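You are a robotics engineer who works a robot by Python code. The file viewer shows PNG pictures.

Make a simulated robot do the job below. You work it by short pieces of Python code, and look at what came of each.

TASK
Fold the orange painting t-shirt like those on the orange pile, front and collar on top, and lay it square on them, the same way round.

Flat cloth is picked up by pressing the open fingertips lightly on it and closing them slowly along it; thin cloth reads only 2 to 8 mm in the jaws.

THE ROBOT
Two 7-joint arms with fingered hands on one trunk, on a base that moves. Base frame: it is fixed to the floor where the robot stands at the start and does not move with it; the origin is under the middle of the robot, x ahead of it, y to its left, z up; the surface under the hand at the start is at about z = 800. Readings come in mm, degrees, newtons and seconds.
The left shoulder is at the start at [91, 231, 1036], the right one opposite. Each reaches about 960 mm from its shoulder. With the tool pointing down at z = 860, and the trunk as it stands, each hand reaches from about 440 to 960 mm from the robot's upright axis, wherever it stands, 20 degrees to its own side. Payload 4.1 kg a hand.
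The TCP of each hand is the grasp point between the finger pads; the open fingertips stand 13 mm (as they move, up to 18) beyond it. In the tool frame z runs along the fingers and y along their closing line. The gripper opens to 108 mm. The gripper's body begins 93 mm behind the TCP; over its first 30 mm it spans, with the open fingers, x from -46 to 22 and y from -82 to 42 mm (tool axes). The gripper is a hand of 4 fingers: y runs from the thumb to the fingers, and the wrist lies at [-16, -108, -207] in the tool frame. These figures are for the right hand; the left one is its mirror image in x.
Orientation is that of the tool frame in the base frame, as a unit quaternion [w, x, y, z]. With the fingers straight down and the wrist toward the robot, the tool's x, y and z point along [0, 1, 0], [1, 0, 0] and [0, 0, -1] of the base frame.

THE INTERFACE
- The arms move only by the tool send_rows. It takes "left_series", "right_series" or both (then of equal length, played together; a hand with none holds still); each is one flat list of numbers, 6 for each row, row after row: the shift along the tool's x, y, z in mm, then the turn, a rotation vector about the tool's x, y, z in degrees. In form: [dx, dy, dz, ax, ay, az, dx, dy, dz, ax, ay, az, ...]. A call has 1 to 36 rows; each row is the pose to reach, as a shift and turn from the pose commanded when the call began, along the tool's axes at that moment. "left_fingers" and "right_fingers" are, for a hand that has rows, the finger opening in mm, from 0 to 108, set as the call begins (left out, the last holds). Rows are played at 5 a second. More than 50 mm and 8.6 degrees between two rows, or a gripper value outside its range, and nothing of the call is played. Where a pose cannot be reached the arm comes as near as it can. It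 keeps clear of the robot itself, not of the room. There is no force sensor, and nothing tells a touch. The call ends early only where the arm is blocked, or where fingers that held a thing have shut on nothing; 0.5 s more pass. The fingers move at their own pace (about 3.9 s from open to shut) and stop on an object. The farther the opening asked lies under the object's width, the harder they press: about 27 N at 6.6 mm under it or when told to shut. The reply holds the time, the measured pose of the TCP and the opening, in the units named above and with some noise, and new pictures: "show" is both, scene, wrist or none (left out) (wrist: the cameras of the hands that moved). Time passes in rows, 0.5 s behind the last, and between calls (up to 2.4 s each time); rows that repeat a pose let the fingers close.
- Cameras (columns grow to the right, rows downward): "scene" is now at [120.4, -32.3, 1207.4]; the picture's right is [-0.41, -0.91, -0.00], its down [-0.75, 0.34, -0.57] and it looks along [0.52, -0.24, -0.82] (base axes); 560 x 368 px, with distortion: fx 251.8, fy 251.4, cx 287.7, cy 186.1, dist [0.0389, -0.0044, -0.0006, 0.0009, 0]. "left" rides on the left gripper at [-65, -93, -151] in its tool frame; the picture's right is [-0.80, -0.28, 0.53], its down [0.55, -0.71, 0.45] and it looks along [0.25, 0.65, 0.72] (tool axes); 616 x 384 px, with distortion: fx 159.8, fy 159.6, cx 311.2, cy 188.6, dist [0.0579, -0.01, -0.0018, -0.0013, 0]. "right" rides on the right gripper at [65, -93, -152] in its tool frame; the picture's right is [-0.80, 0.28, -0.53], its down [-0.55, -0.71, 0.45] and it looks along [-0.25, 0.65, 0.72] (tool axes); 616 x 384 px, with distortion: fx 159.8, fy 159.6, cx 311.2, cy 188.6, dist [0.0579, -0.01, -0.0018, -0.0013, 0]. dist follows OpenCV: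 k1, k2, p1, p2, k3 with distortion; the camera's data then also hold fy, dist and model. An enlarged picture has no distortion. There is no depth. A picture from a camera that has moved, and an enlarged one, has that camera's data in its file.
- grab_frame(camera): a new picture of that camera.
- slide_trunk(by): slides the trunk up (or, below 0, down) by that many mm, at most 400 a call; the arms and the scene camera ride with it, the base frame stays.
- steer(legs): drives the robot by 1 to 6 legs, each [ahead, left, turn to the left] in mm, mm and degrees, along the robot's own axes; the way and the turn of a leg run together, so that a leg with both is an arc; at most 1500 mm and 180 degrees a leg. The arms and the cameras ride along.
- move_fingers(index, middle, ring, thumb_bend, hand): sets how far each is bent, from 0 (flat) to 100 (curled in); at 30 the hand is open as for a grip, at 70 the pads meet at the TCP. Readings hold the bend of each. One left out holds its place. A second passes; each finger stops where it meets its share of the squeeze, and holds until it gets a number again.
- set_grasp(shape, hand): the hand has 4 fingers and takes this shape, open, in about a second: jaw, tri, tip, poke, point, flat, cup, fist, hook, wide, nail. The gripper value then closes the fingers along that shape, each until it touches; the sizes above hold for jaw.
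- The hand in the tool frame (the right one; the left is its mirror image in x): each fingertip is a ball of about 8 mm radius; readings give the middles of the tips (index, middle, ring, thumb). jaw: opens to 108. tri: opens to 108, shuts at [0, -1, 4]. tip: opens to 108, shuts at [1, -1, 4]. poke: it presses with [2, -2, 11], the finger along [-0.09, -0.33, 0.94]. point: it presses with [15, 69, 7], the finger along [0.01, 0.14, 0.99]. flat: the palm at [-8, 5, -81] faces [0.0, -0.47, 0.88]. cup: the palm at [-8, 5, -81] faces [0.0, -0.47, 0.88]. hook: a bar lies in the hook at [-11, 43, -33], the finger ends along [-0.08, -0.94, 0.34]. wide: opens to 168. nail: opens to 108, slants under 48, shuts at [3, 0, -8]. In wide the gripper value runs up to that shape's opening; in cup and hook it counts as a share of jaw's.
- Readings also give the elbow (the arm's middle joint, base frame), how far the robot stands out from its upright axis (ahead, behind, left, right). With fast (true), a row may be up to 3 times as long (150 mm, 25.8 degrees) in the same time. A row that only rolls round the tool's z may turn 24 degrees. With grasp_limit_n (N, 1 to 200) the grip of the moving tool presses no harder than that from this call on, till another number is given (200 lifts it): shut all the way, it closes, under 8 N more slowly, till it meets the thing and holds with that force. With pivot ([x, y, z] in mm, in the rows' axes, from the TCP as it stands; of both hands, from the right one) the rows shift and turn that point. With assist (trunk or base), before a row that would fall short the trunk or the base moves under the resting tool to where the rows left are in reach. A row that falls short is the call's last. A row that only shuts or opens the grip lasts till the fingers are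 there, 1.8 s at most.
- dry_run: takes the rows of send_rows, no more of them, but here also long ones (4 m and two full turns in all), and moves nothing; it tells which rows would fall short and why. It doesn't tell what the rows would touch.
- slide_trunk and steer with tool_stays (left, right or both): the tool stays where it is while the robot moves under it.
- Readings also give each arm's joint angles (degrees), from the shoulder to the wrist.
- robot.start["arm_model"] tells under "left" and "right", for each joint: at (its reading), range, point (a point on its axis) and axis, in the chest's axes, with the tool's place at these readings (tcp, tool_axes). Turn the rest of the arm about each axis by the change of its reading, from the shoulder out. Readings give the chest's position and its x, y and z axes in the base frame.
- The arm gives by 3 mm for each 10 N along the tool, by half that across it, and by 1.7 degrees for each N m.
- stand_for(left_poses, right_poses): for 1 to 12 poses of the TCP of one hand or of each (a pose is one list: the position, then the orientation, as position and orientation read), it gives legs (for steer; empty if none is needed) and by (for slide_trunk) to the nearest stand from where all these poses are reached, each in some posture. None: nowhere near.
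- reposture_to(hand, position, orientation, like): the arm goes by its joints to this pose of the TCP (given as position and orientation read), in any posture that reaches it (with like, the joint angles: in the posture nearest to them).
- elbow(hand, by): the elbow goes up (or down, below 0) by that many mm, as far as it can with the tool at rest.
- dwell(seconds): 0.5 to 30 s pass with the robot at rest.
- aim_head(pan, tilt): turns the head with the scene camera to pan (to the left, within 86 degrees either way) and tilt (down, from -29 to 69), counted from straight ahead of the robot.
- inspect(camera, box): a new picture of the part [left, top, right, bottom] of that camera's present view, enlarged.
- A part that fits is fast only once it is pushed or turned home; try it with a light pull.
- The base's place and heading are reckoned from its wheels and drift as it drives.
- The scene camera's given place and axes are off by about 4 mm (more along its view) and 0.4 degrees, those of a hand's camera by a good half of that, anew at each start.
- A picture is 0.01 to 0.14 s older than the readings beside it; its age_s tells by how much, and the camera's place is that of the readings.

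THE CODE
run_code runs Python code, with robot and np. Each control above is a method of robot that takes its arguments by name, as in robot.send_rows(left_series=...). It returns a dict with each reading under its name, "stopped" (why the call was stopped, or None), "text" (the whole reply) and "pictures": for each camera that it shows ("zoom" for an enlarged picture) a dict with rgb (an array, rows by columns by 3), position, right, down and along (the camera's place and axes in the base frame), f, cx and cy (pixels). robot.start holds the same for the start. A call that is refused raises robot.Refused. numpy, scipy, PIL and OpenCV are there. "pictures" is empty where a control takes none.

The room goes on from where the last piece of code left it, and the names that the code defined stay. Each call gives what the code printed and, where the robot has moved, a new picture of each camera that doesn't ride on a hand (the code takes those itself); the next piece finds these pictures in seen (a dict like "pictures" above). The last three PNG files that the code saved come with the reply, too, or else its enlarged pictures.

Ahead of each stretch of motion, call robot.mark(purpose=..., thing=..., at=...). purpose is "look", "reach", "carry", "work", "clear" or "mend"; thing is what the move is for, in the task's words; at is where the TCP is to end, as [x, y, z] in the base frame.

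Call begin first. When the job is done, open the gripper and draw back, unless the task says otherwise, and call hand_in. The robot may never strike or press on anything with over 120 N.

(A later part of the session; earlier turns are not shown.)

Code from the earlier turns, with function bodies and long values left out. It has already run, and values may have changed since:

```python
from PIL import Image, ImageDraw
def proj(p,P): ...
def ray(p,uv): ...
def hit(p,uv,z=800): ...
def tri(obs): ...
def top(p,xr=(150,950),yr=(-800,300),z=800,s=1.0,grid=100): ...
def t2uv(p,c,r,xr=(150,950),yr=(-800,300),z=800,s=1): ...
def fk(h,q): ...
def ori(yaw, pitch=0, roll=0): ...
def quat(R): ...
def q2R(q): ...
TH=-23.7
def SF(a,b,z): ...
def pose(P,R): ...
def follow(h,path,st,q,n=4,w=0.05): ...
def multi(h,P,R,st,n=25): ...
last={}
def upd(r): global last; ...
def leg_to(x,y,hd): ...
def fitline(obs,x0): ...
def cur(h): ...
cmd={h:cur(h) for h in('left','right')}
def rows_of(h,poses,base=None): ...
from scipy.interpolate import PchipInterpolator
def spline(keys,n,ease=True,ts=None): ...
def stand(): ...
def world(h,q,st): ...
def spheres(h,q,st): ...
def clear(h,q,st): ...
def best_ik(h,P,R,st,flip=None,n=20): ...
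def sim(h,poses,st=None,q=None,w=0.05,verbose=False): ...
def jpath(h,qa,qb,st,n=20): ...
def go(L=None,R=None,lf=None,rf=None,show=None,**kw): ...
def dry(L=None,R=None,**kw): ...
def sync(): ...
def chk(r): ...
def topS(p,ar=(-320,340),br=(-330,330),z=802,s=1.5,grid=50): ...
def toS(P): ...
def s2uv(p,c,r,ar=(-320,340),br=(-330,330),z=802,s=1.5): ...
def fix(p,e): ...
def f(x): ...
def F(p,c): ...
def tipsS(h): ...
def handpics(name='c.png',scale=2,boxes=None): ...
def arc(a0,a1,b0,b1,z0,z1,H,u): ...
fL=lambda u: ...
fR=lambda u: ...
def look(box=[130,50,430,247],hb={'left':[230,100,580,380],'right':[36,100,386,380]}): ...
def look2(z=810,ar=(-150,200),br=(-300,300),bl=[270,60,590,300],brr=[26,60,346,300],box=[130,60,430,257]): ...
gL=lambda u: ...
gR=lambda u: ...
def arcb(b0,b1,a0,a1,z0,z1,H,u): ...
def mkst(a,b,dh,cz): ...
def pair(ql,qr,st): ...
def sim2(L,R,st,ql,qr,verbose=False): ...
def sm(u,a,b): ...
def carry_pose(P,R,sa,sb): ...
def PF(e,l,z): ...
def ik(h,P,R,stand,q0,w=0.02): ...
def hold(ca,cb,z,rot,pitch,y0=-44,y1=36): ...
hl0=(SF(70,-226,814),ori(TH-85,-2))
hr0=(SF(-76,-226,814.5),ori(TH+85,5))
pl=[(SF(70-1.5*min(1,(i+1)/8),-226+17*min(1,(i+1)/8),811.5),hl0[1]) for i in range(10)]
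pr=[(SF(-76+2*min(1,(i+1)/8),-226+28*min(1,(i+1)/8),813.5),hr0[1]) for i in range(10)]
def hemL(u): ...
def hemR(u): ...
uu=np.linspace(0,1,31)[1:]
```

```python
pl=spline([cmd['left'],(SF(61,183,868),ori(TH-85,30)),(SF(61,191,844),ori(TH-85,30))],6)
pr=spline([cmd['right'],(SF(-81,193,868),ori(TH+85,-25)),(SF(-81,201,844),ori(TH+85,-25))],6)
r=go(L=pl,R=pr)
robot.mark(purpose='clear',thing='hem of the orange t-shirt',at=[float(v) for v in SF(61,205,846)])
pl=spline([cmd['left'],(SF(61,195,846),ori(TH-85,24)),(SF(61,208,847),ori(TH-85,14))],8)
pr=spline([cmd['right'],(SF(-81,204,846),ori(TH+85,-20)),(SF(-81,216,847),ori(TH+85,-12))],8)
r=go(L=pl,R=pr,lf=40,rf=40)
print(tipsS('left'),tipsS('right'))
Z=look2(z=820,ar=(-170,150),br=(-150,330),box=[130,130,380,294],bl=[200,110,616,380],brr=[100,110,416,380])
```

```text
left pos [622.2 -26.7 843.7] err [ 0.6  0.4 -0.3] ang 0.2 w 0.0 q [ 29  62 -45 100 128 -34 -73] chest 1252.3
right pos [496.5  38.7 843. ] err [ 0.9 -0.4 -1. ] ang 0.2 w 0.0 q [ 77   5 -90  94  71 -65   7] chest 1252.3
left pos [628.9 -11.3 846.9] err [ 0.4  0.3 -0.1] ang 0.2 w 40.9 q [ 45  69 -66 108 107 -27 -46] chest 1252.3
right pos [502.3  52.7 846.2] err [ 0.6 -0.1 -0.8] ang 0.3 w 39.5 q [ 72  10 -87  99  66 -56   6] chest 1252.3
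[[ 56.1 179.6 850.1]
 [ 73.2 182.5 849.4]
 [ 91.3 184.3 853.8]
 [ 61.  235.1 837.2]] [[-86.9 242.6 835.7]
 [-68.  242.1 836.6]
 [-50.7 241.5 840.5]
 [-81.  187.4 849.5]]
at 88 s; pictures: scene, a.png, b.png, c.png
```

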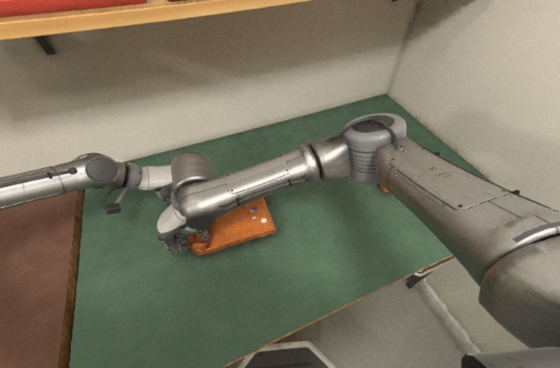

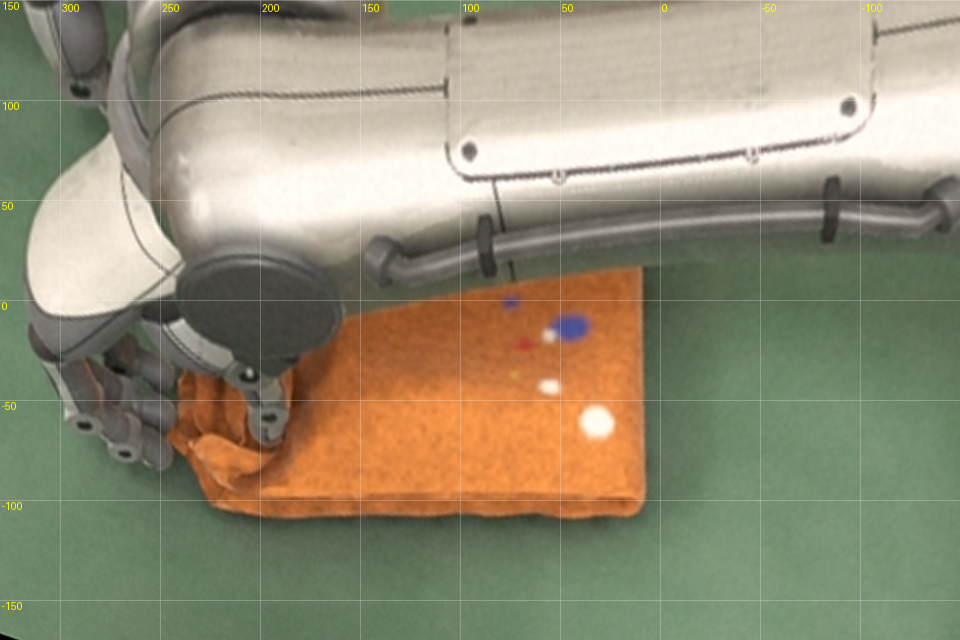

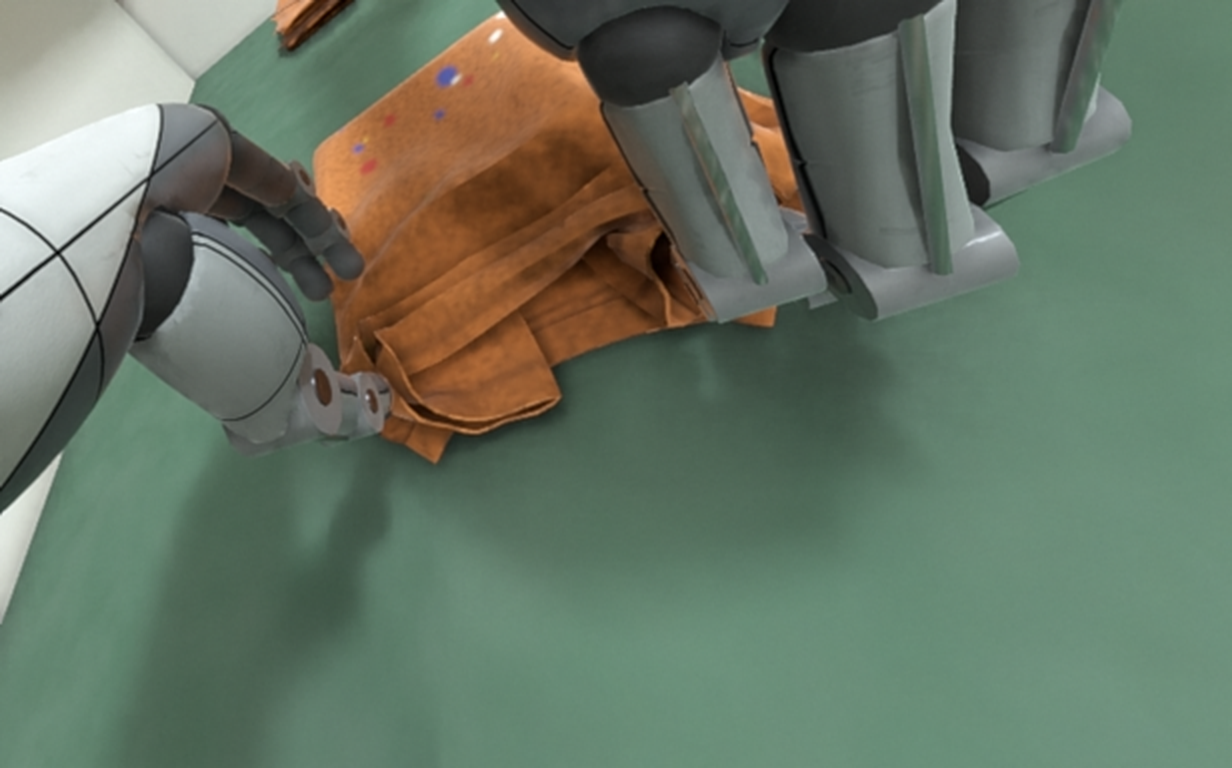

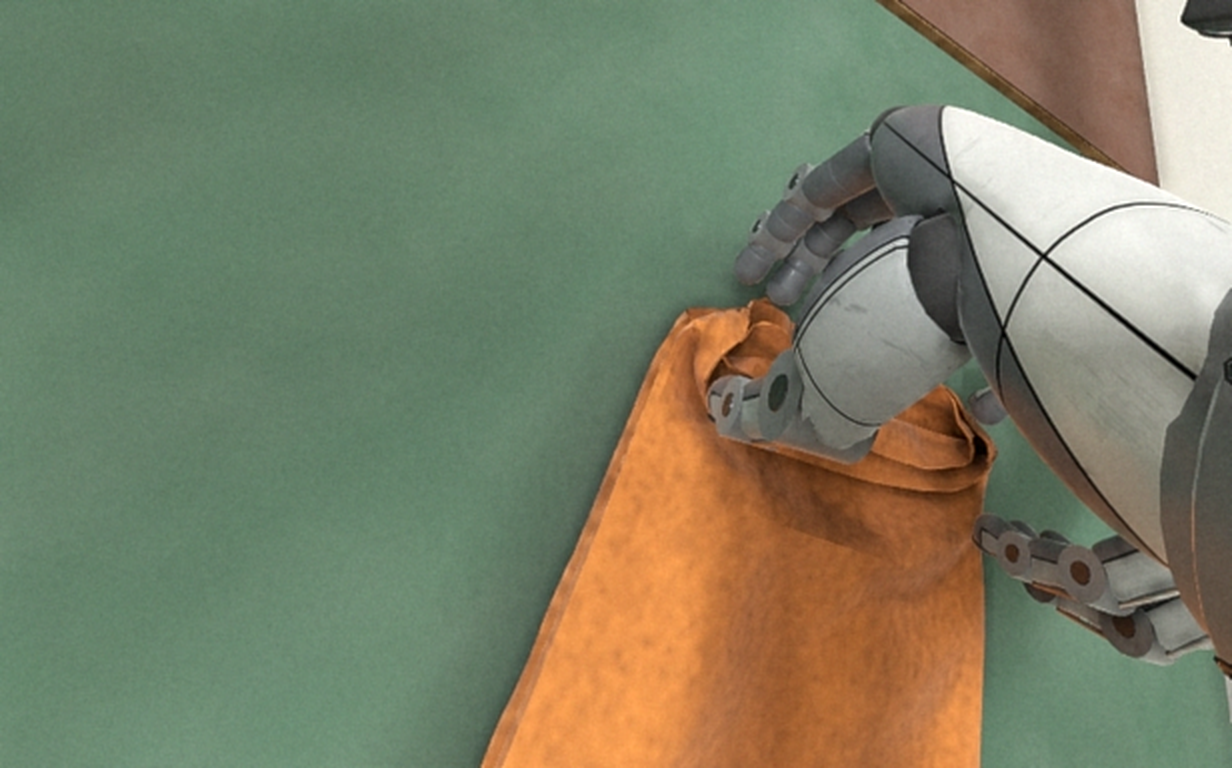

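```python
robot.mark(purpose='work',thing='smooth the hem of the orange t-shirt',at=[float(v) for v in SF(52,272,843)])
pl=spline([cmd['left'],(SF(54,203,843),ori(TH-86,-2)),(SF(52,225,842),ori(TH-87,-5)),(SF(54,272,841),ori(TH-88,-5))],12,ts=[0,0.3,0.55,1])
pr=spline([cmd['right'],(SF(-72,204,842),ori(TH+85,2)),(SF(-70,225,841),ori(TH+85,5)),(SF(-72,272,840),ori(TH+83,5))],12,ts=[0,0.3,0.55,1])
print(sim2(pl,pr,stand(),last['left_joint angles'],last['right_joint angles']))
if dry(L=pl,R=pr):
    r=go(L=pl,R=pr)
    print(tipsS('left'),tipsS('right'))
    Z=look2(z=820,ar=(-170,150),br=(-150,330),box=[130,130,380,294],bl=[200,60,616,330],brr=[100,140,416,384])
```

```text
(array([ 52.01250623,  71.57978803, -75.87302142, 110.67957508,
        91.40918505, -38.67440197, -31.12228511]), array([ 62.92319817,   8.71138139, -83.7729281 ,  95.47489571,
        59.50257615, -42.7892699 ,   2.34601818]), [0, 0], (33, 'hand', 'hand', 6), {'side': (429, 'upper', 'r', 3), 'back': (198, 'wrist', 'l', 11), 'shelf': (117, 'wrist', 'l', 6), 'table': (55, 'knuckle', 'l', 7)})
every row is in reach
left pos [648.2  49.9 841.2] err [0.4 0.  0.2] ang 0.3 w 40.7 q [ 54  73 -78 112  92 -37 -31] chest 1252.8
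right pos [533.6 100.5 838.6] err [ 1.2 -0.  -1.4] ang 0.4 w 39.5 q [ 63   8 -84  95  59 -44   3] chest 1252.8
[[ 47.6 244.2 835.1]
 [ 64.9 246.3 834.9]
 [ 83.1 245.7 839.1]
 [ 55.4 300.6 840.7]] [[-76.3 301.1 836.1]
 [-57.5 299.6 837.3]
 [-40.3 297.3 841.2]
 [-72.5 244.1 833.4]]
at 91 s; pictures: scene, a.png, b.png, c.png
```

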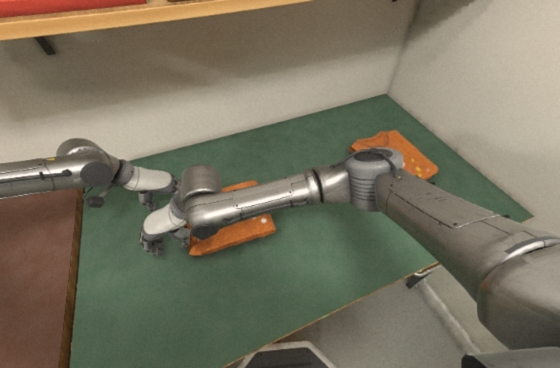

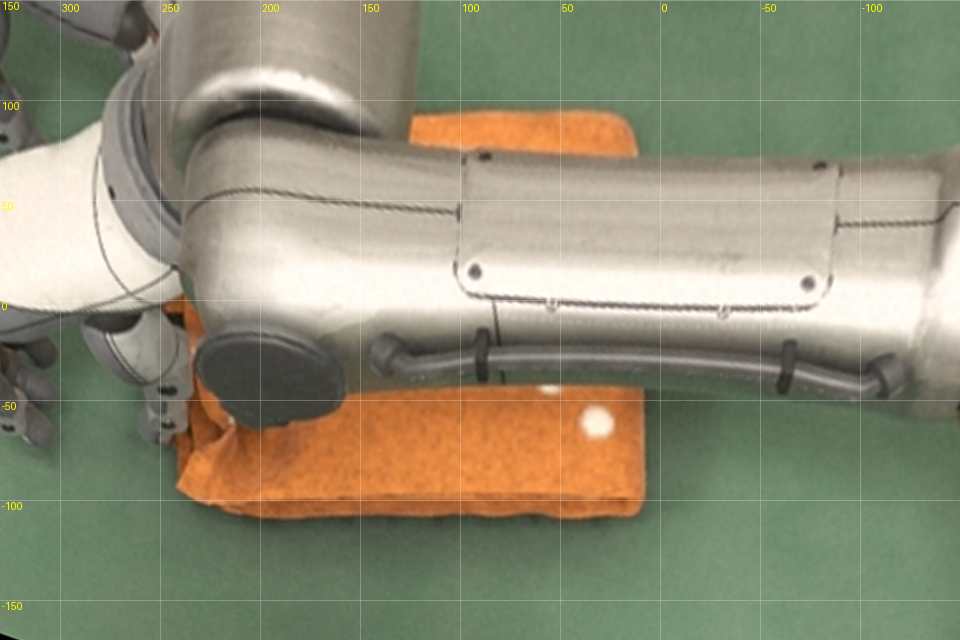

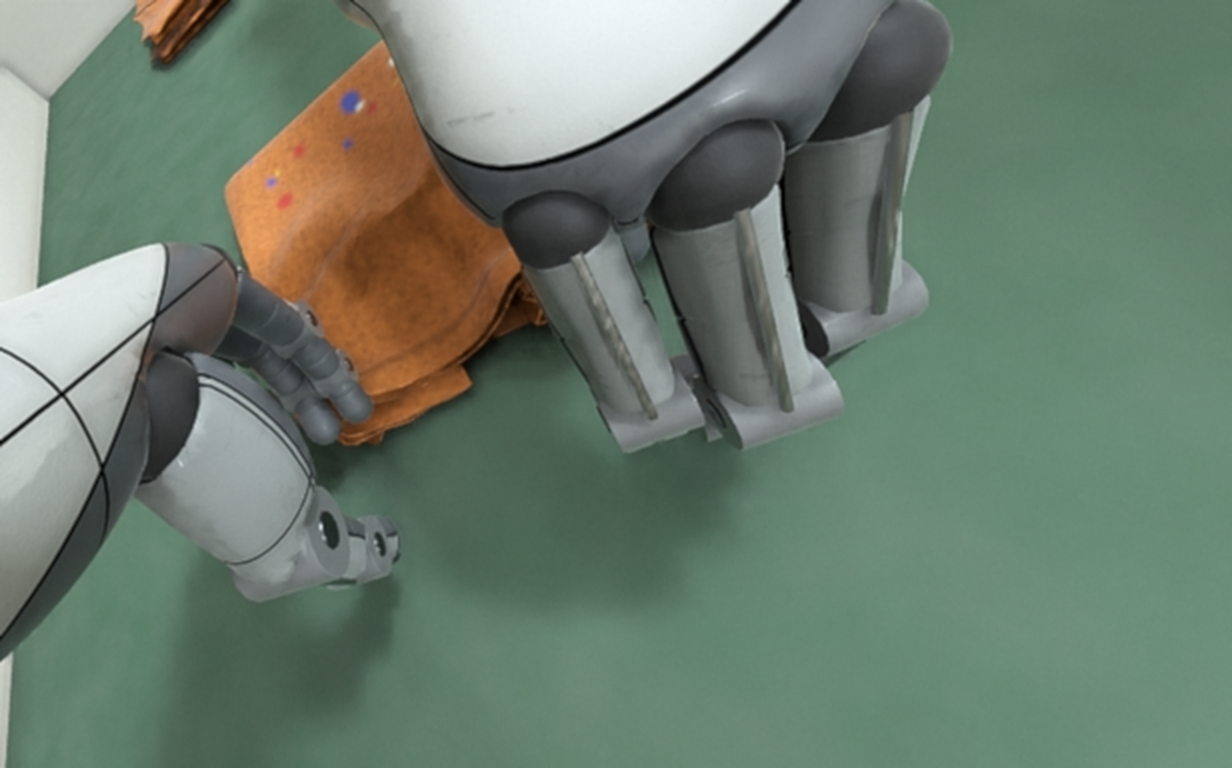

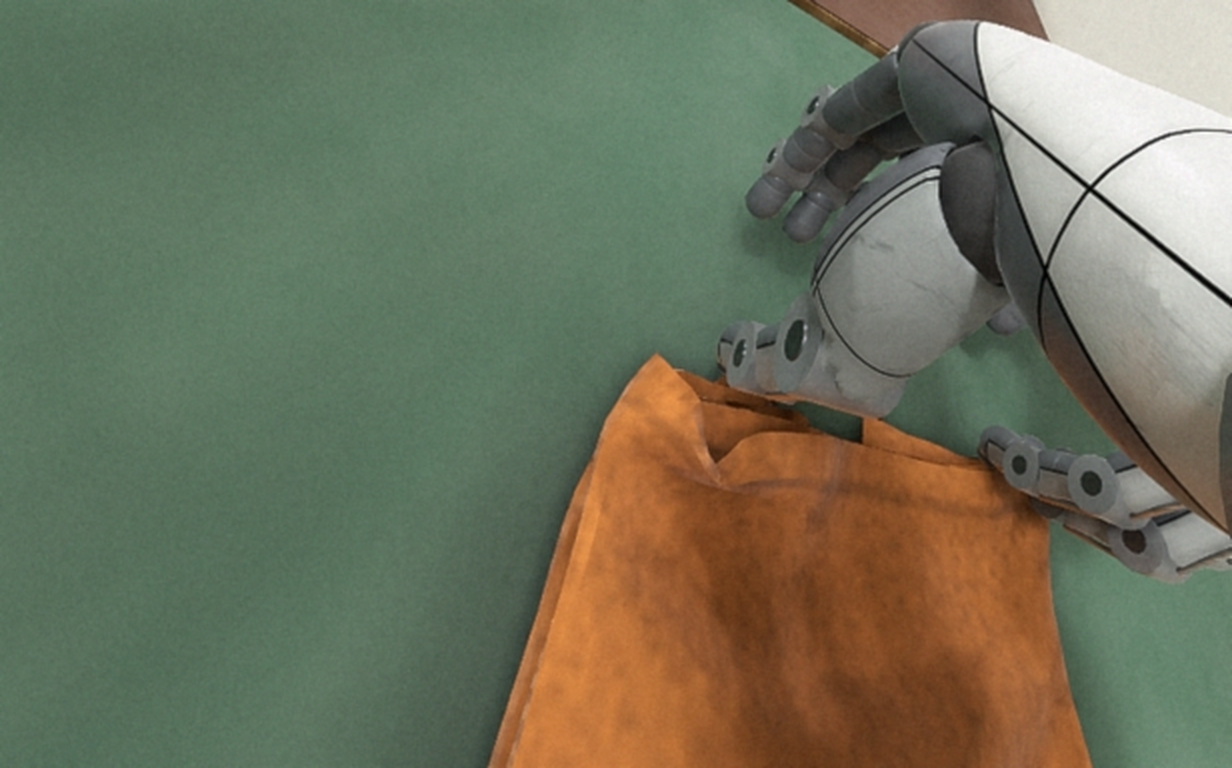

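```python
preL=(SF(70,228,880),ori(TH-90,10));preR=(SF(-92,222,880),ori(TH-44,10))
pl=spline([cmd['left'],(SF(60,272,862),ori(TH-88,-2)),(SF(72,255,882),ori(TH-90,4)),preL],20,ts=[0,0.2,0.5,1])
pr=spline([cmd['right'],(SF(-85,270,865),ori(TH+66,5)),(SF(-115,245,888),ori(TH+15,7)),preR],20,ts=[0,0.15,0.55,1])
o=sim2(pl,pr,stand(),last['left_joint angles'],last['right_joint angles'],verbose=True);print(o[2:])
dry(L=pl+[(SF(66,215,850),preL[1]),(SF(64,215,820),preL[1])],R=pr+[(SF(-80,212,850),preR[1]),(SF(-78,212,820),preR[1]),])
dry(L=pl+[(SF(66,215,850),preL[1]),(SF(64,215,820),preL[1]),(SF(64,185,820),preL[1])],R=pr+[(SF(-80,212,850),preR[1]),(SF(-78,212,820),preR[1]),(SF(-58,190,820),preR[1])])
```

```text
0 [ 54  72 -78 111  93 -37 -32] 0 [ 61   9 -83  97  54 -45   8] 0 (42, 'hand', 'hand')
1 [ 54  72 -77 111  94 -37 -33] 0 [ 59   9 -82  99  49 -48  13] 0 (48, 'hand', 'hand')
2 [ 54  73 -77 111  95 -37 -34] 0 [ 57   9 -81 102  43 -51  20] 0 (52, 'hand', 'knuckle')
3 [ 54  73 -76 111  97 -37 -35] 0 [ 55   8 -80 104  37 -55  26] 0 (55, 'hand', 'knuckle')
4 [ 54  74 -76 111  98 -37 -36] 0 [ 52   8 -79 106  30 -60  33] 0 (59, 'hand', 'knuckle')
5 [ 54  74 -75 110 100 -38 -38] 0 [ 49   7 -79 108  23 -66  39] 0 (64, 'hand', 'knuckle')
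6 [ 53  74 -73 110 102 -38 -40] 0 [ 46   5 -79 110  17 -72  46] 0 (72, 'hand', 'knuckle')
7 [ 53  74 -72 109 105 -38 -42] 0 [ 44   4 -79 111  10 -78  52] 0 (80, 'hand', 'knuckle')
8 [ 53  73 -71 108 107 -39 -44] 0 [ 41   2 -79 111   5 -84  57] 0 (88, 'hand', 'knuckle')
9 [ 53  73 -70 107 109 -39 -46] 0 [ 39   0 -80 111   0 -90  63] 0 (94, 'hand', 'knuckle')
10 [ 52  72 -70 107 109 -39 -47] 0 [ 39  -2 -81 109  -4 -96  69] 0 (97, 'hand', 'knuckle')
11 [ 52  72 -69 107 110 -38 -48] 0 [  38   -5  -81  107   -8 -101   74] 0 (99, 'hand', 'knuckle')
12 [ 52  72 -69 106 111 -38 -48] 0 [  34   -8  -80  103  -13 -105   76] 0 (100, 'hand', 'knuckle')
13 [ 52  72 -68 106 111 -38 -49] 0 [  29  -13  -77   99  -21 -108   75] 0 (101, 'hand', 'knuckle')
14 [ 51  71 -68 106 112 -37 -49] 0 [  24  -17  -74   94  -29 -108   74] 0 (89, 'upper', 'wrist')
15 [ 51  71 -68 106 112 -37 -50] 0 [  20  -21  -71   89  -36 -108   75] 0 (77, 'upper', 'wrist')
16 [ 51  71 -68 106 113 -37 -50] 0 [  21  -22  -71   86  -36 -111   80] 0 (69, 'upper', 'wrist')
17 [ 50  71 -67 106 113 -37 -50] 0 [  24  -22  -71   84  -34 -114   86] 5 (67, 'upper', 'wrist')
18 [ 50  71 -67 106 113 -36 -51] 0 [  23  -22  -71   83  -35 -114   89] 16 (72, 'upper', 'wrist')
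19 [ 50  71 -67 106 113 -36 -51] 0 [  23  -22  -70   82  -35 -114   91] 26 (76, 'upper', 'wrist')
([0, 26], (42, 'hand', 'hand', 0), {'side': (477, 'upper', 'r', 1), 'back': (172, 'wrist', 'l', 12), 'shelf': (96, 'wrist', 'l', 7), 'table': (58, 'knuckle', 'l', 0)})
every row is in reach
every row is in reach
at 91 s; pictures: scene
```

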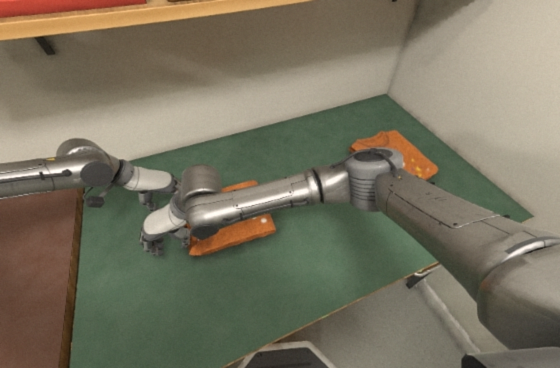

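```python
robot.mark(purpose='reach',thing='collar end of the folded orange t-shirt',at=[float(v) for v in SF(66,215,820)])
r=go(L=pl,R=pr,lf=58,rf=58)
print(last['right_elbow'],last['left_elbow'],clear('right',last['right_joint angles'],stand()),clear('left',last['left_joint angles'],stand()))
zl=robot.inspect(camera='left',box=[230,130,500,330])['pictures']['zoom'];zr=robot.inspect(camera='right',box=[130,140,400,340])['pictures']['zoom']
Image.fromarray(zl['rgb']).resize((1232,768),Image.LANCZOS).save('b.png');Image.fromarray(zr['rgb']).resize((1232,768),Image.LANCZOS).save('c.png')
kw=dict(ar=(-150,130),br=(-30,300),z=806,s=2)
Image.fromarray(np.hstack([np.array(topS(F(zl,'left'),**kw)),np.array(topS(F(zr,'right'),**kw))])).save('a.png')
```

```text
left pos [644.9   3.1 879.9] err [ 0.2 -0.  -0.1] ang 0.1 w 55.4 q [ 51  72 -68 107 114 -35 -51] chest 1252.7
right pos [494.9  63.  879.5] err [ 0.9  0.2 -0.5] ang 0.3 w 56.3 q [  81  -12  -99   95   52 -116  155] chest 1252.7
[321.0, -127.0, 1155.0] [605.0, 422.0, 1208.0] {'side': (588, 'upper'), 'back': (380, 'knuckle'), 'shelf': (224, 'upper'), 'table': (104, 'knuckle')} {'side': (874, 'knuckle'), 'back': (179, 'wrist'), 'shelf': (102, 'fore'), 'table': (106, 'knuckle')}
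at 96 s; pictures: scene, b.png, c.png, a.png
```

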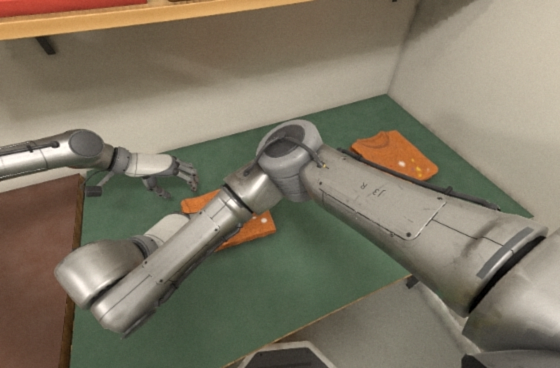

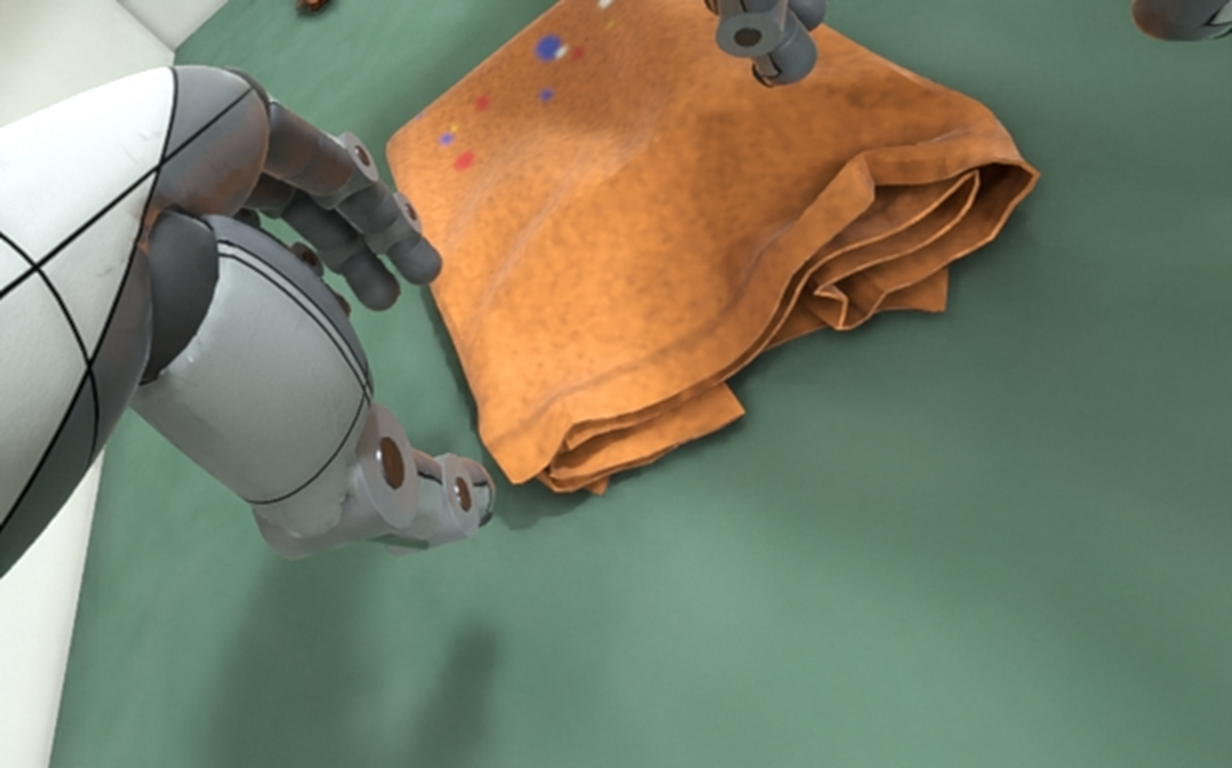

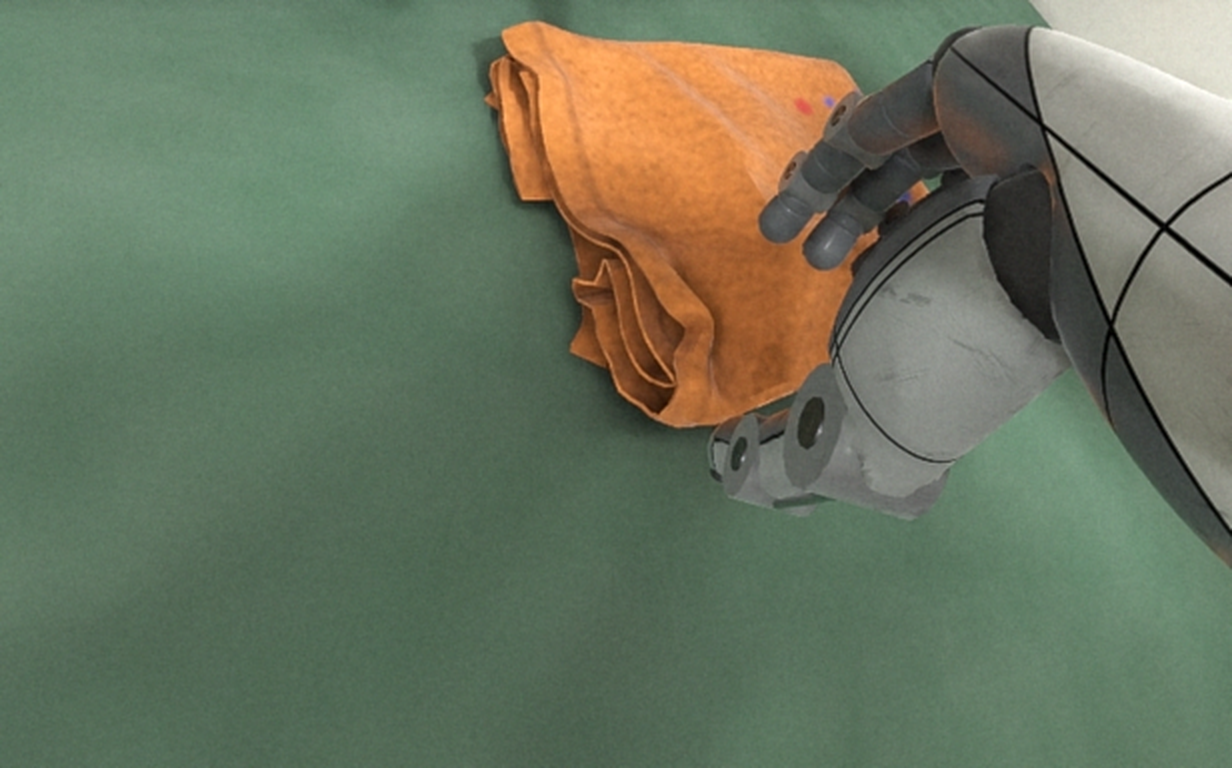

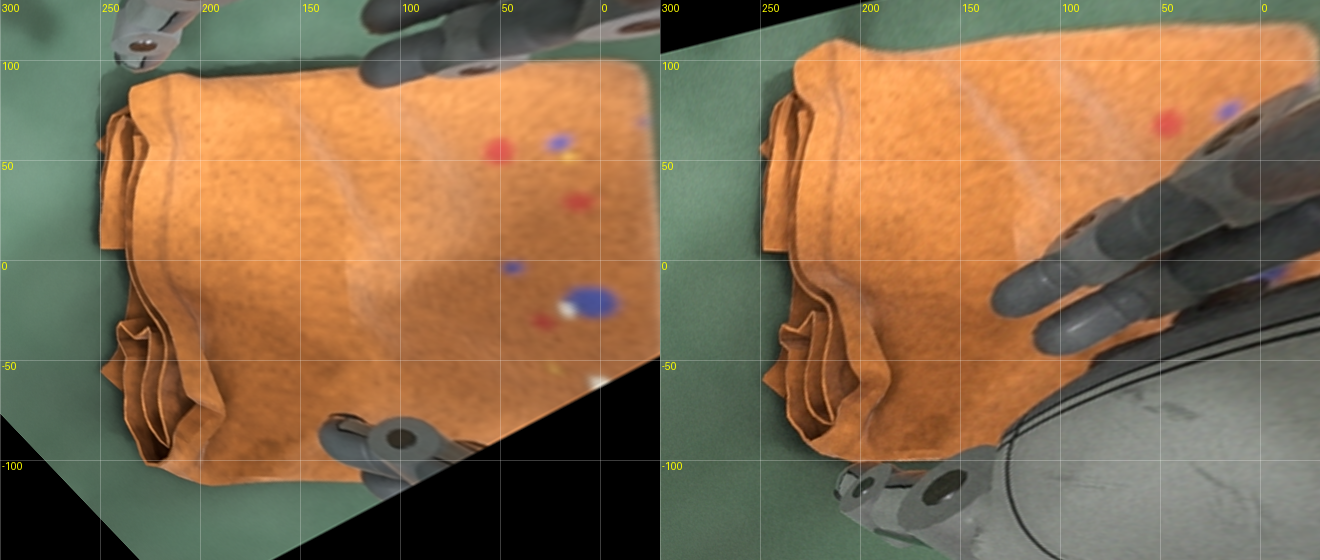

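```python
def gripR(yaw,p0=7,p1=15):
    d=np.array([np.cos(np.radians(yaw)),np.sin(np.radians(yaw))]);f=np.array([-63,189.]);s=f-37.5*d
    return lambda u:(SF(*(s+31*u*d),816),ori(TH+yaw,p0+(p1-p0)*u))
def gripL(u):return (SF(68,224-31*u,815.5),ori(TH-90,7+8*u))
for yaw in(-44,-50,-56,-62):
    g=gripR(yaw);print(yaw,toS(g(0)[0]).round(),toS(g(1)[0]).round())
    pl=spline([cmd['left'],(gripL(0)[0]+[0,0,30],gripL(0)[1]),gripL(0)],7)+[gripL(u) for u in(.3,.6,1)]
    pr=spline([cmd['right'],(g(0)[0]+[0,0,30],g(0)[1]),g(0)],7)+[g(u) for u in(.3,.6,1)]
    dry(L=pl,R=pr);print(sim2(pl,pr,stand(),last['left_joint angles'],last['right_joint angles'])[1:4])
```

```text
-44 [-90. 215. 816.] [-68. 194. 816.]
every row is in reach
(array([  83.6109358 ,  -14.16364938, -112.87387656,   88.35057403,
         54.51547162, -104.42695045,  159.32084495]), [0, 0], (65, 'upper', 'wrist', 0))
-50 [-87. 218. 816.] [-67. 194. 816.]
every row is in reach
(array([  84.15800233,  -16.07548355, -112.07349522,   84.56854725,
         59.6844294 , -105.28599913,  161.9675826 ]), [0, 0], (54, 'cam', 'cam', 9))
-56 [-84. 220. 816.] [-67. 194. 816.]
right hand would fall short: row 5, 6, 7, 8, 9, 10 (row 5: the arm would meet the robot's body; short by 13.0 mm and 2.0 degrees; no clear posture reaches the last pose from here; it does with the base 0.0 mm ahead and 100.0 to the left; it does with the tool turned by [15.0, 3.0, 0.0] degrees about the base axes; with assist the robot looks for a place from which the rows are in reach)
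(array([  85.10638504,  -18.06928059, -111.65439259,   80.48233247,
         65.22713677, -105.5448785 ,  164.54706677]), [0, 0], (39, 'cam', 'cam', 9))
-62 [-81. 222. 816.] [-66. 195. 816.]
right hand would fall short: row 3, 4, 5, 6, 7, 8, 9, 10 (row 3: the arm would meet the robot's body; short by 7.0 mm and 3.0 degrees; no clear posture reaches the last pose from here; it does with the base 0.0 mm ahead and 100.0 to the left; it does with the tool turned by [15.0, 1.0, 0.0] degrees about the base axes; with assist the robot looks for a place from which the rows are in reach)
(array([  86.42150022,  -20.16741025, -111.68400942,   76.05543536,
         71.1803935 , -105.24004332,  166.90669664]), [0, 0], (24, 'cam', 'cam', 9))
at 96 s; pictures: scene
```

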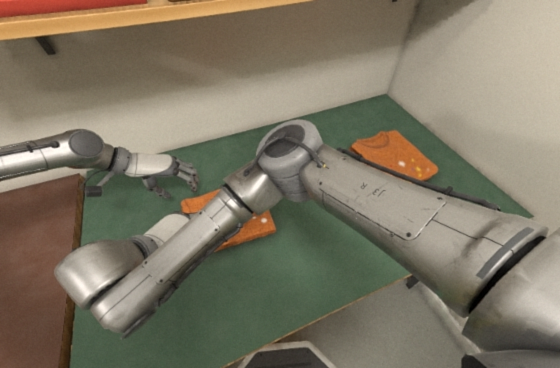

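```python
gR_=gripR(-48)
def hold(ca,cb,z,rot,pitch,y0=-48,y1=32,l1=-2):
    t=np.radians(rot);d=np.array([np.cos(t),np.sin(t)])
    l=np.array([ca,cb])+68*d;r=np.array([ca,cb])-68*d
    return (SF(*l,z),ori(TH-90+(l1+90)*rot/95.5,pitch)),(SF(*r,z),ori(TH+y0+(y1-y0)*rot/95.5,pitch))
def holdpath(keys,n,ts=None):
    K=np.array(keys,float)
    if ts is None:
        d=np.sqrt((np.diff(K[:,:3],axis=0)**2).sum(1)+(2.5*np.diff(K[:,3]))**2+(2*np.diff(K[:,4]))**2);ts=np.r_[0,np.cumsum(d)]
    ts=np.array(ts,float)/ts[-1];f=PchipInterpolator(ts,K,axis=0)
    u=np.linspace(0,1,n+1)[1:];u=0.5*u+0.25*(1-np.cos(np.pi*u))
    H=[hold(*f(min(t,1))) for t in u];return [h[0] for h in H],[h[1] for h in H]
pl0=spline([cmd['left'],(gripL(0)[0]+[0,0,30],gripL(0)[1]),gripL(0)],3)+[gripL(1)]
pr0=spline([cmd['right'],(gR_(0)[0]+[0,0,30],gR_(0)[1]),gR_(0)],3)+[gR_(1)]
LK=[(0.5,193.5,816,0,15),(0,160,880,0,15),(-5,95,950,4,15),(-20,20,1005,20,15),(-30,-50,1045,50,15),(-30,-110,1058,80,15),(-25,-150,1058,95.5,15)]
L,R=holdpath(LK,24)
dry(L=pl0+L,R=pr0+R)
o=sim2(pl0+L,pr0+R,stand(),last['left_joint angles'],last['right_joint angles'],verbose=True);print(o[2:])
```

```text
every row is in reach
0 [ 51  69 -71 106 111 -34 -49] 0 [  89  -12 -105   94   62 -105  161] 0 (72, 'upper', 'wrist')
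1 [ 50  67 -72 104 108 -33 -49] 0 [  86  -13 -107   91   62 -102  162] 0 (67, 'cam', 'cam')
2 [ 49  65 -73 102 108 -33 -51] 0 [  83  -14 -108   88   59 -102  161] 0 (67, 'cam', 'cam')
3 [ 44  62 -65  99 116 -33 -60] 0 [  84  -15 -112   86   58 -105  161] 0 (58, 'cam', 'cam')
4 [ 45  63 -66 100 115 -33 -58] 0 [  86  -14 -112   89   59 -105  162] 0 (59, 'cam', 'cam')
5 [ 47  64 -66 102 114 -32 -55] 0 [  89  -13 -111   92   61 -105  163] 0 (59, 'cam', 'cam')
6 [ 49  64 -67 103 113 -32 -52] 0 [  92  -11 -111   95   64 -104  165] 0 (59, 'cam', 'cam')
7 [ 51  65 -68 105 112 -31 -49] 0 [  95  -10 -110   98   66 -103  166] 0 (59, 'cam', 'cam')
8 [ 53  65 -69 107 110 -31 -45] 0 [  98   -7 -110  102   68 -103  167] 0 (59, 'cam', 'cam')
9 [ 55  65 -70 109 107 -29 -39] 0 [ 101   -5 -110  107   69 -101  169] 0 (59, 'cam', 'cam')
10 [ 58  65 -72 111 103 -28 -32] 0 [ 104   -1 -110  112   69 -100  169] 0 (59, 'cam', 'cam')
11 [ 60  65 -74 113  96 -27 -23] 0 [ 105    3 -110  117   68 -100  169] 0 (58, 'cam', 'cam')
12 [ 62  64 -74 115  88 -26 -13] 0 [ 106    7 -110  122   66 -100  169] 0 (58, 'cam', 'cam')
13 [ 60  63 -72 118  76 -28   1] 0 [ 106   12 -111  128   62 -101  167] 0 (57, 'cam', 'cam')
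14 [ 57  61 -68 120  63 -33  15] 0 [ 106   18 -112  134   56 -101  164] 0 (56, 'cam', 'cam')
15 [ 55  58 -64 123  53 -39  27] 0 [ 105   24 -114  139   49 -100  160] 0 (55, 'cam', 'cam')
16 [ 54  55 -62 125  44 -46  37] 0 [ 105   31 -117  143   41  -97  154] 0 (53, 'cam', 'cam')
17 [ 53  52 -61 128  36 -55  47] 0 [  68   39  -85  143   20 -114  113] 3 (49, 'cam', 'cam')
18 [ 53  48 -60 130  30 -65  56] 0 [  45   35  -61  143    7 -113   79] 0 (50, 'cam', 'cam')
19 [ 53  43 -60 131  25 -76  62] 0 [  35   31  -46  143    7 -108   59] 0 (48, 'cam', 'cam')
20 [ 54  37 -60 131  21 -86  67] 0 [  32   33  -38  143   14 -100   50] 0 (46, 'cam', 'cam')
21 [ 56  33 -62 130  18 -95  74] 0 [ 30  35 -31 142  23 -94  42] 0 (45, 'cam', 'cam')
22 [  63   32  -69  130   19 -101   86] 0 [ 28  36 -24 140  31 -90  33] 0 (43, 'cam', 'cam')
23 [  75   33  -80  129   26 -102  103] 0 [ 27  37 -19 137  39 -86  25] 0 (42, 'cam', 'cam')
24 [  87   32  -91  129   34 -100  119] 0 [ 27  37 -15 134  46 -84  18] 0 (40, 'cam', 'cam')
25 [ 97  29 -98 127  42 -98 130] 0 [ 27  38 -12 131  51 -83  12] 0 (39, 'cam', 'cam')
26 [ 103   26 -102  125   48  -95  136] 0 [ 28  38 -10 128  56 -82   7] 0 (39, 'cam', 'cam')
27 [ 106   23 -103  123   53  -94  140] 0 [ 29  38  -9 126  60 -82   2] 0 (38, 'cam', 'cam')
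([0, 3], (38, 'cam', 'cam', 27), {'side': (286, 'upper', 'r', 27), 'back': (179, 'wrist', 'l', 0), 'shelf': (28, 'upper', 'l', 24), 'table': (35, 'knuckle', 'l', 2)})
at 96 s; pictures: scene
```

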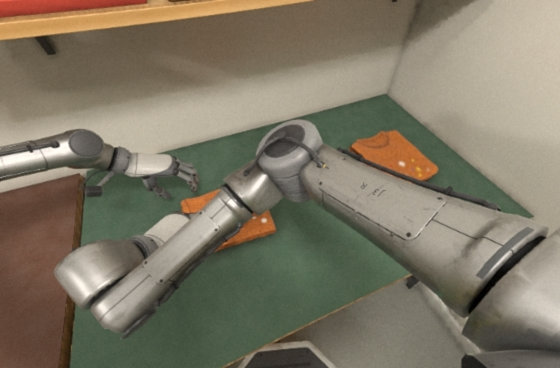

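```python
pl=spline([cmd['left'],(gripL(0)[0]+[0,0,30],gripL(0)[1]),gripL(0)],8)
pr=spline([cmd['right'],(gR_(0)[0]+[0,0,30],gR_(0)[1]),gR_(0)],8)
if dry(L=pl,R=pr):
    r=go(L=pl,R=pr,lf=61,rf=61)
    for h in('left','right'):print(h,last[h+'_bend'],'\n',tipsS(h))
    zl=robot.inspect(camera='left',box=[250,150,470,310])['pictures']['zoom'];zr=robot.inspect(camera='right',box=[146,150,366,310])['pictures']['zoom']
    Image.fromarray(zl['rgb']).resize((1232,768),Image.LANCZOS).save('b.png');Image.fromarray(zr['rgb']).resize((1232,768),Image.LANCZOS).save('c.png')
```

```text
every row is in reach
left pos [ 6.408e+02 -8.000e-01  8.180e+02] err [-0.5 -1.1  2.5] ang 0.4 w 60.9 q [ 49  66 -71 102 107 -33 -50] chest 1253.7
right pos [496.3  56.9 817.9] err [0.8 0.4 1.9] ang 0.3 w 60.5 q [  76  -14 -103   87   51 -109  155] chest 1253.7
left [48.0, 48.0, 48.0, 47.0] 
 [[ 60.  184.7 818.7]
 [ 76.9 185.  819. ]
 [ 96.1 184.5 822.9]
 [ 72.8 259.8 810.3]]
right [47.0, 47.0, 47.0, 48.0] 
 [[ -55.1  195.1  818. ]
 [ -69.   183.2  818.9]
 [ -81.1  170.9  822.3]
 [-115.4  242.3  809.8]]
at 99 s; pictures: scene, b.png, c.png
```

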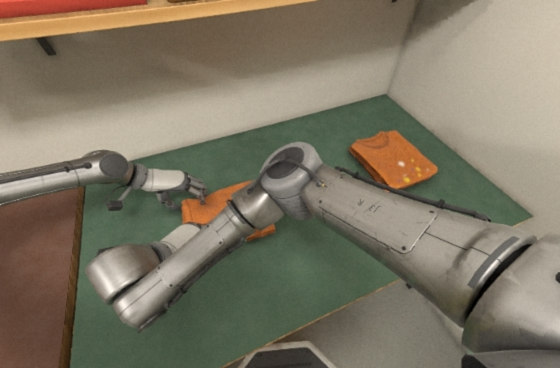

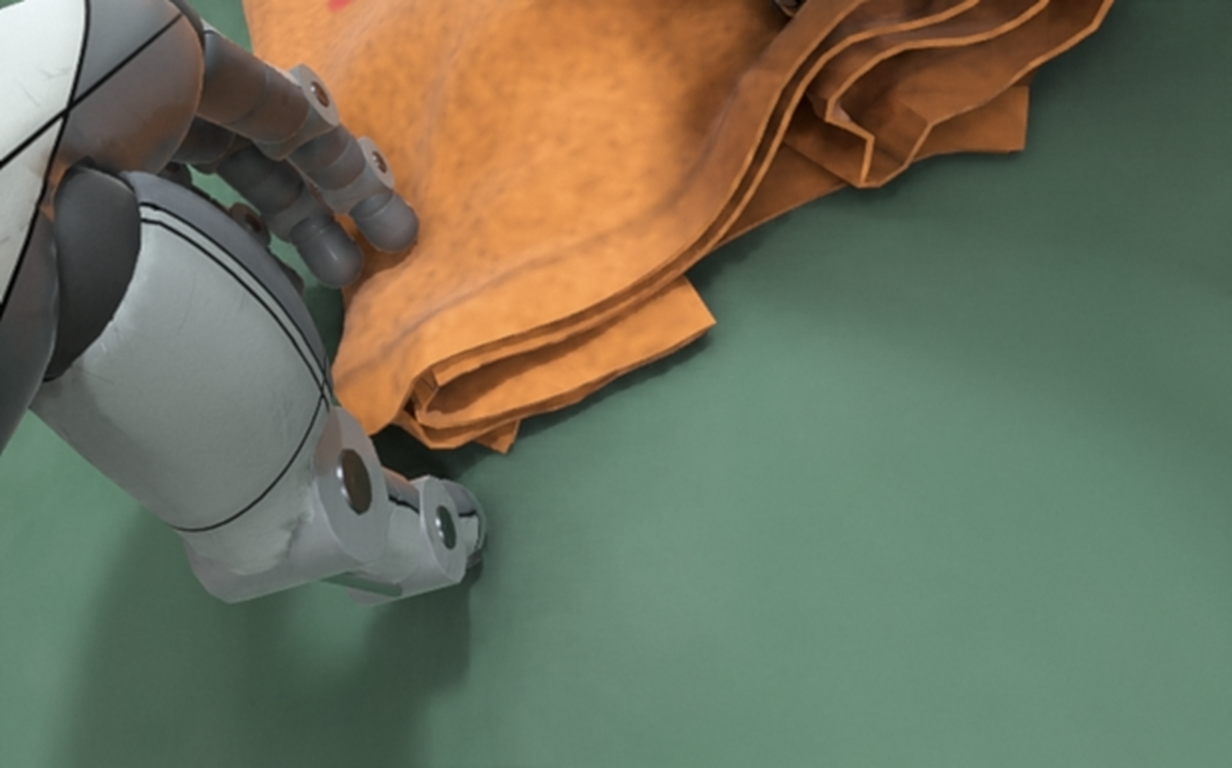

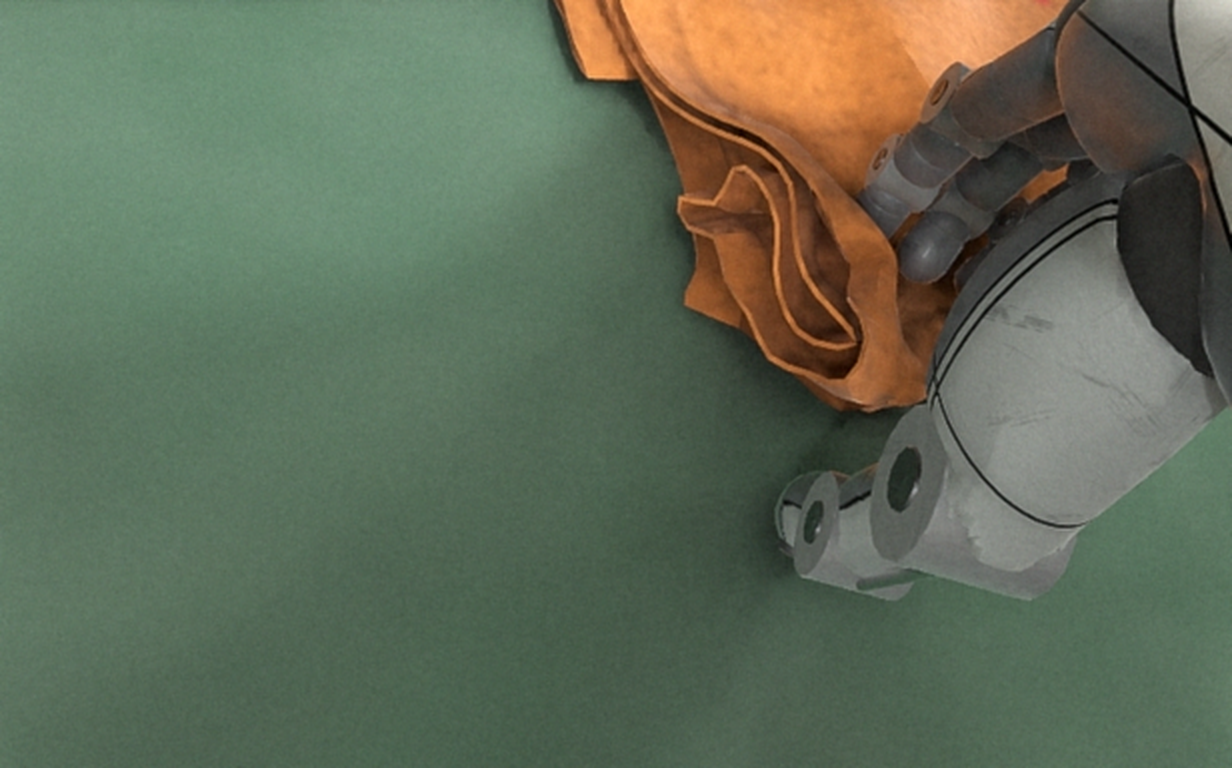

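```python
robot.mark(purpose='work',thing='pinch the collar end of the folded orange t-shirt',at=[float(v) for v in gripL(1)[0]])
pl=[(gripL(min(1,(i+1)/11))[0]+(SF(-3*min(1,(i+1)/5),0,0)-SF(0,0,0)),gripL(min(1,(i+1)/11))[1]) for i in range(13)]
pr=[gR_(min(1,(i+1)/11)) for i in range(13)]
r=go(L=pl,R=pr,lf=0,rf=0)
for h in('left','right'):print(h,last[h+'_bend'],'\n',tipsS(h))
def hp(bl=[250,130,500,310],br=[126,130,376,310]):
    zl=robot.inspect(camera='left',box=bl)['pictures']['zoom'];zr=robot.inspect(camera='right',box=br)['pictures']['zoom']
    Image.fromarray(zl['rgb']).resize((1232,768),Image.LANCZOS).save('b.png');Image.fromarray(zr['rgb']).resize((1232,768),Image.LANCZOS).save('c.png');return zl,zr
Z=hp()
```

```text
left pos [627.4 -24.5 821.8] err [1.3 2.4 6.3] ang 1.5 w 8.6 q [ 46  64 -68 100 114 -32 -57] chest 1252.5
right pos [504.4  33.  822.6] err [-0.8  5.9  6.6] ang 2.7 w 3.1 q [  71  -12 -102   85   43 -114  151] chest 1252.5
left [71.0, 72.0, 72.0, 55.0] 
 [[ 55.9 194.6 817.4]
 [ 74.6 194.8 818.7]
 [ 92.9 195.7 820.6]
 [ 68.2 229.  810.9]]
right [77.0, 74.0, 71.0, 69.0] 
 [[-81.1 216.3 824.7]
 [-82.9 195.9 822.5]
 [-90.3 180.2 821.5]
 [-94.4 221.1 810.6]]
at 103 s; pictures: scene, b.png, c.png
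```

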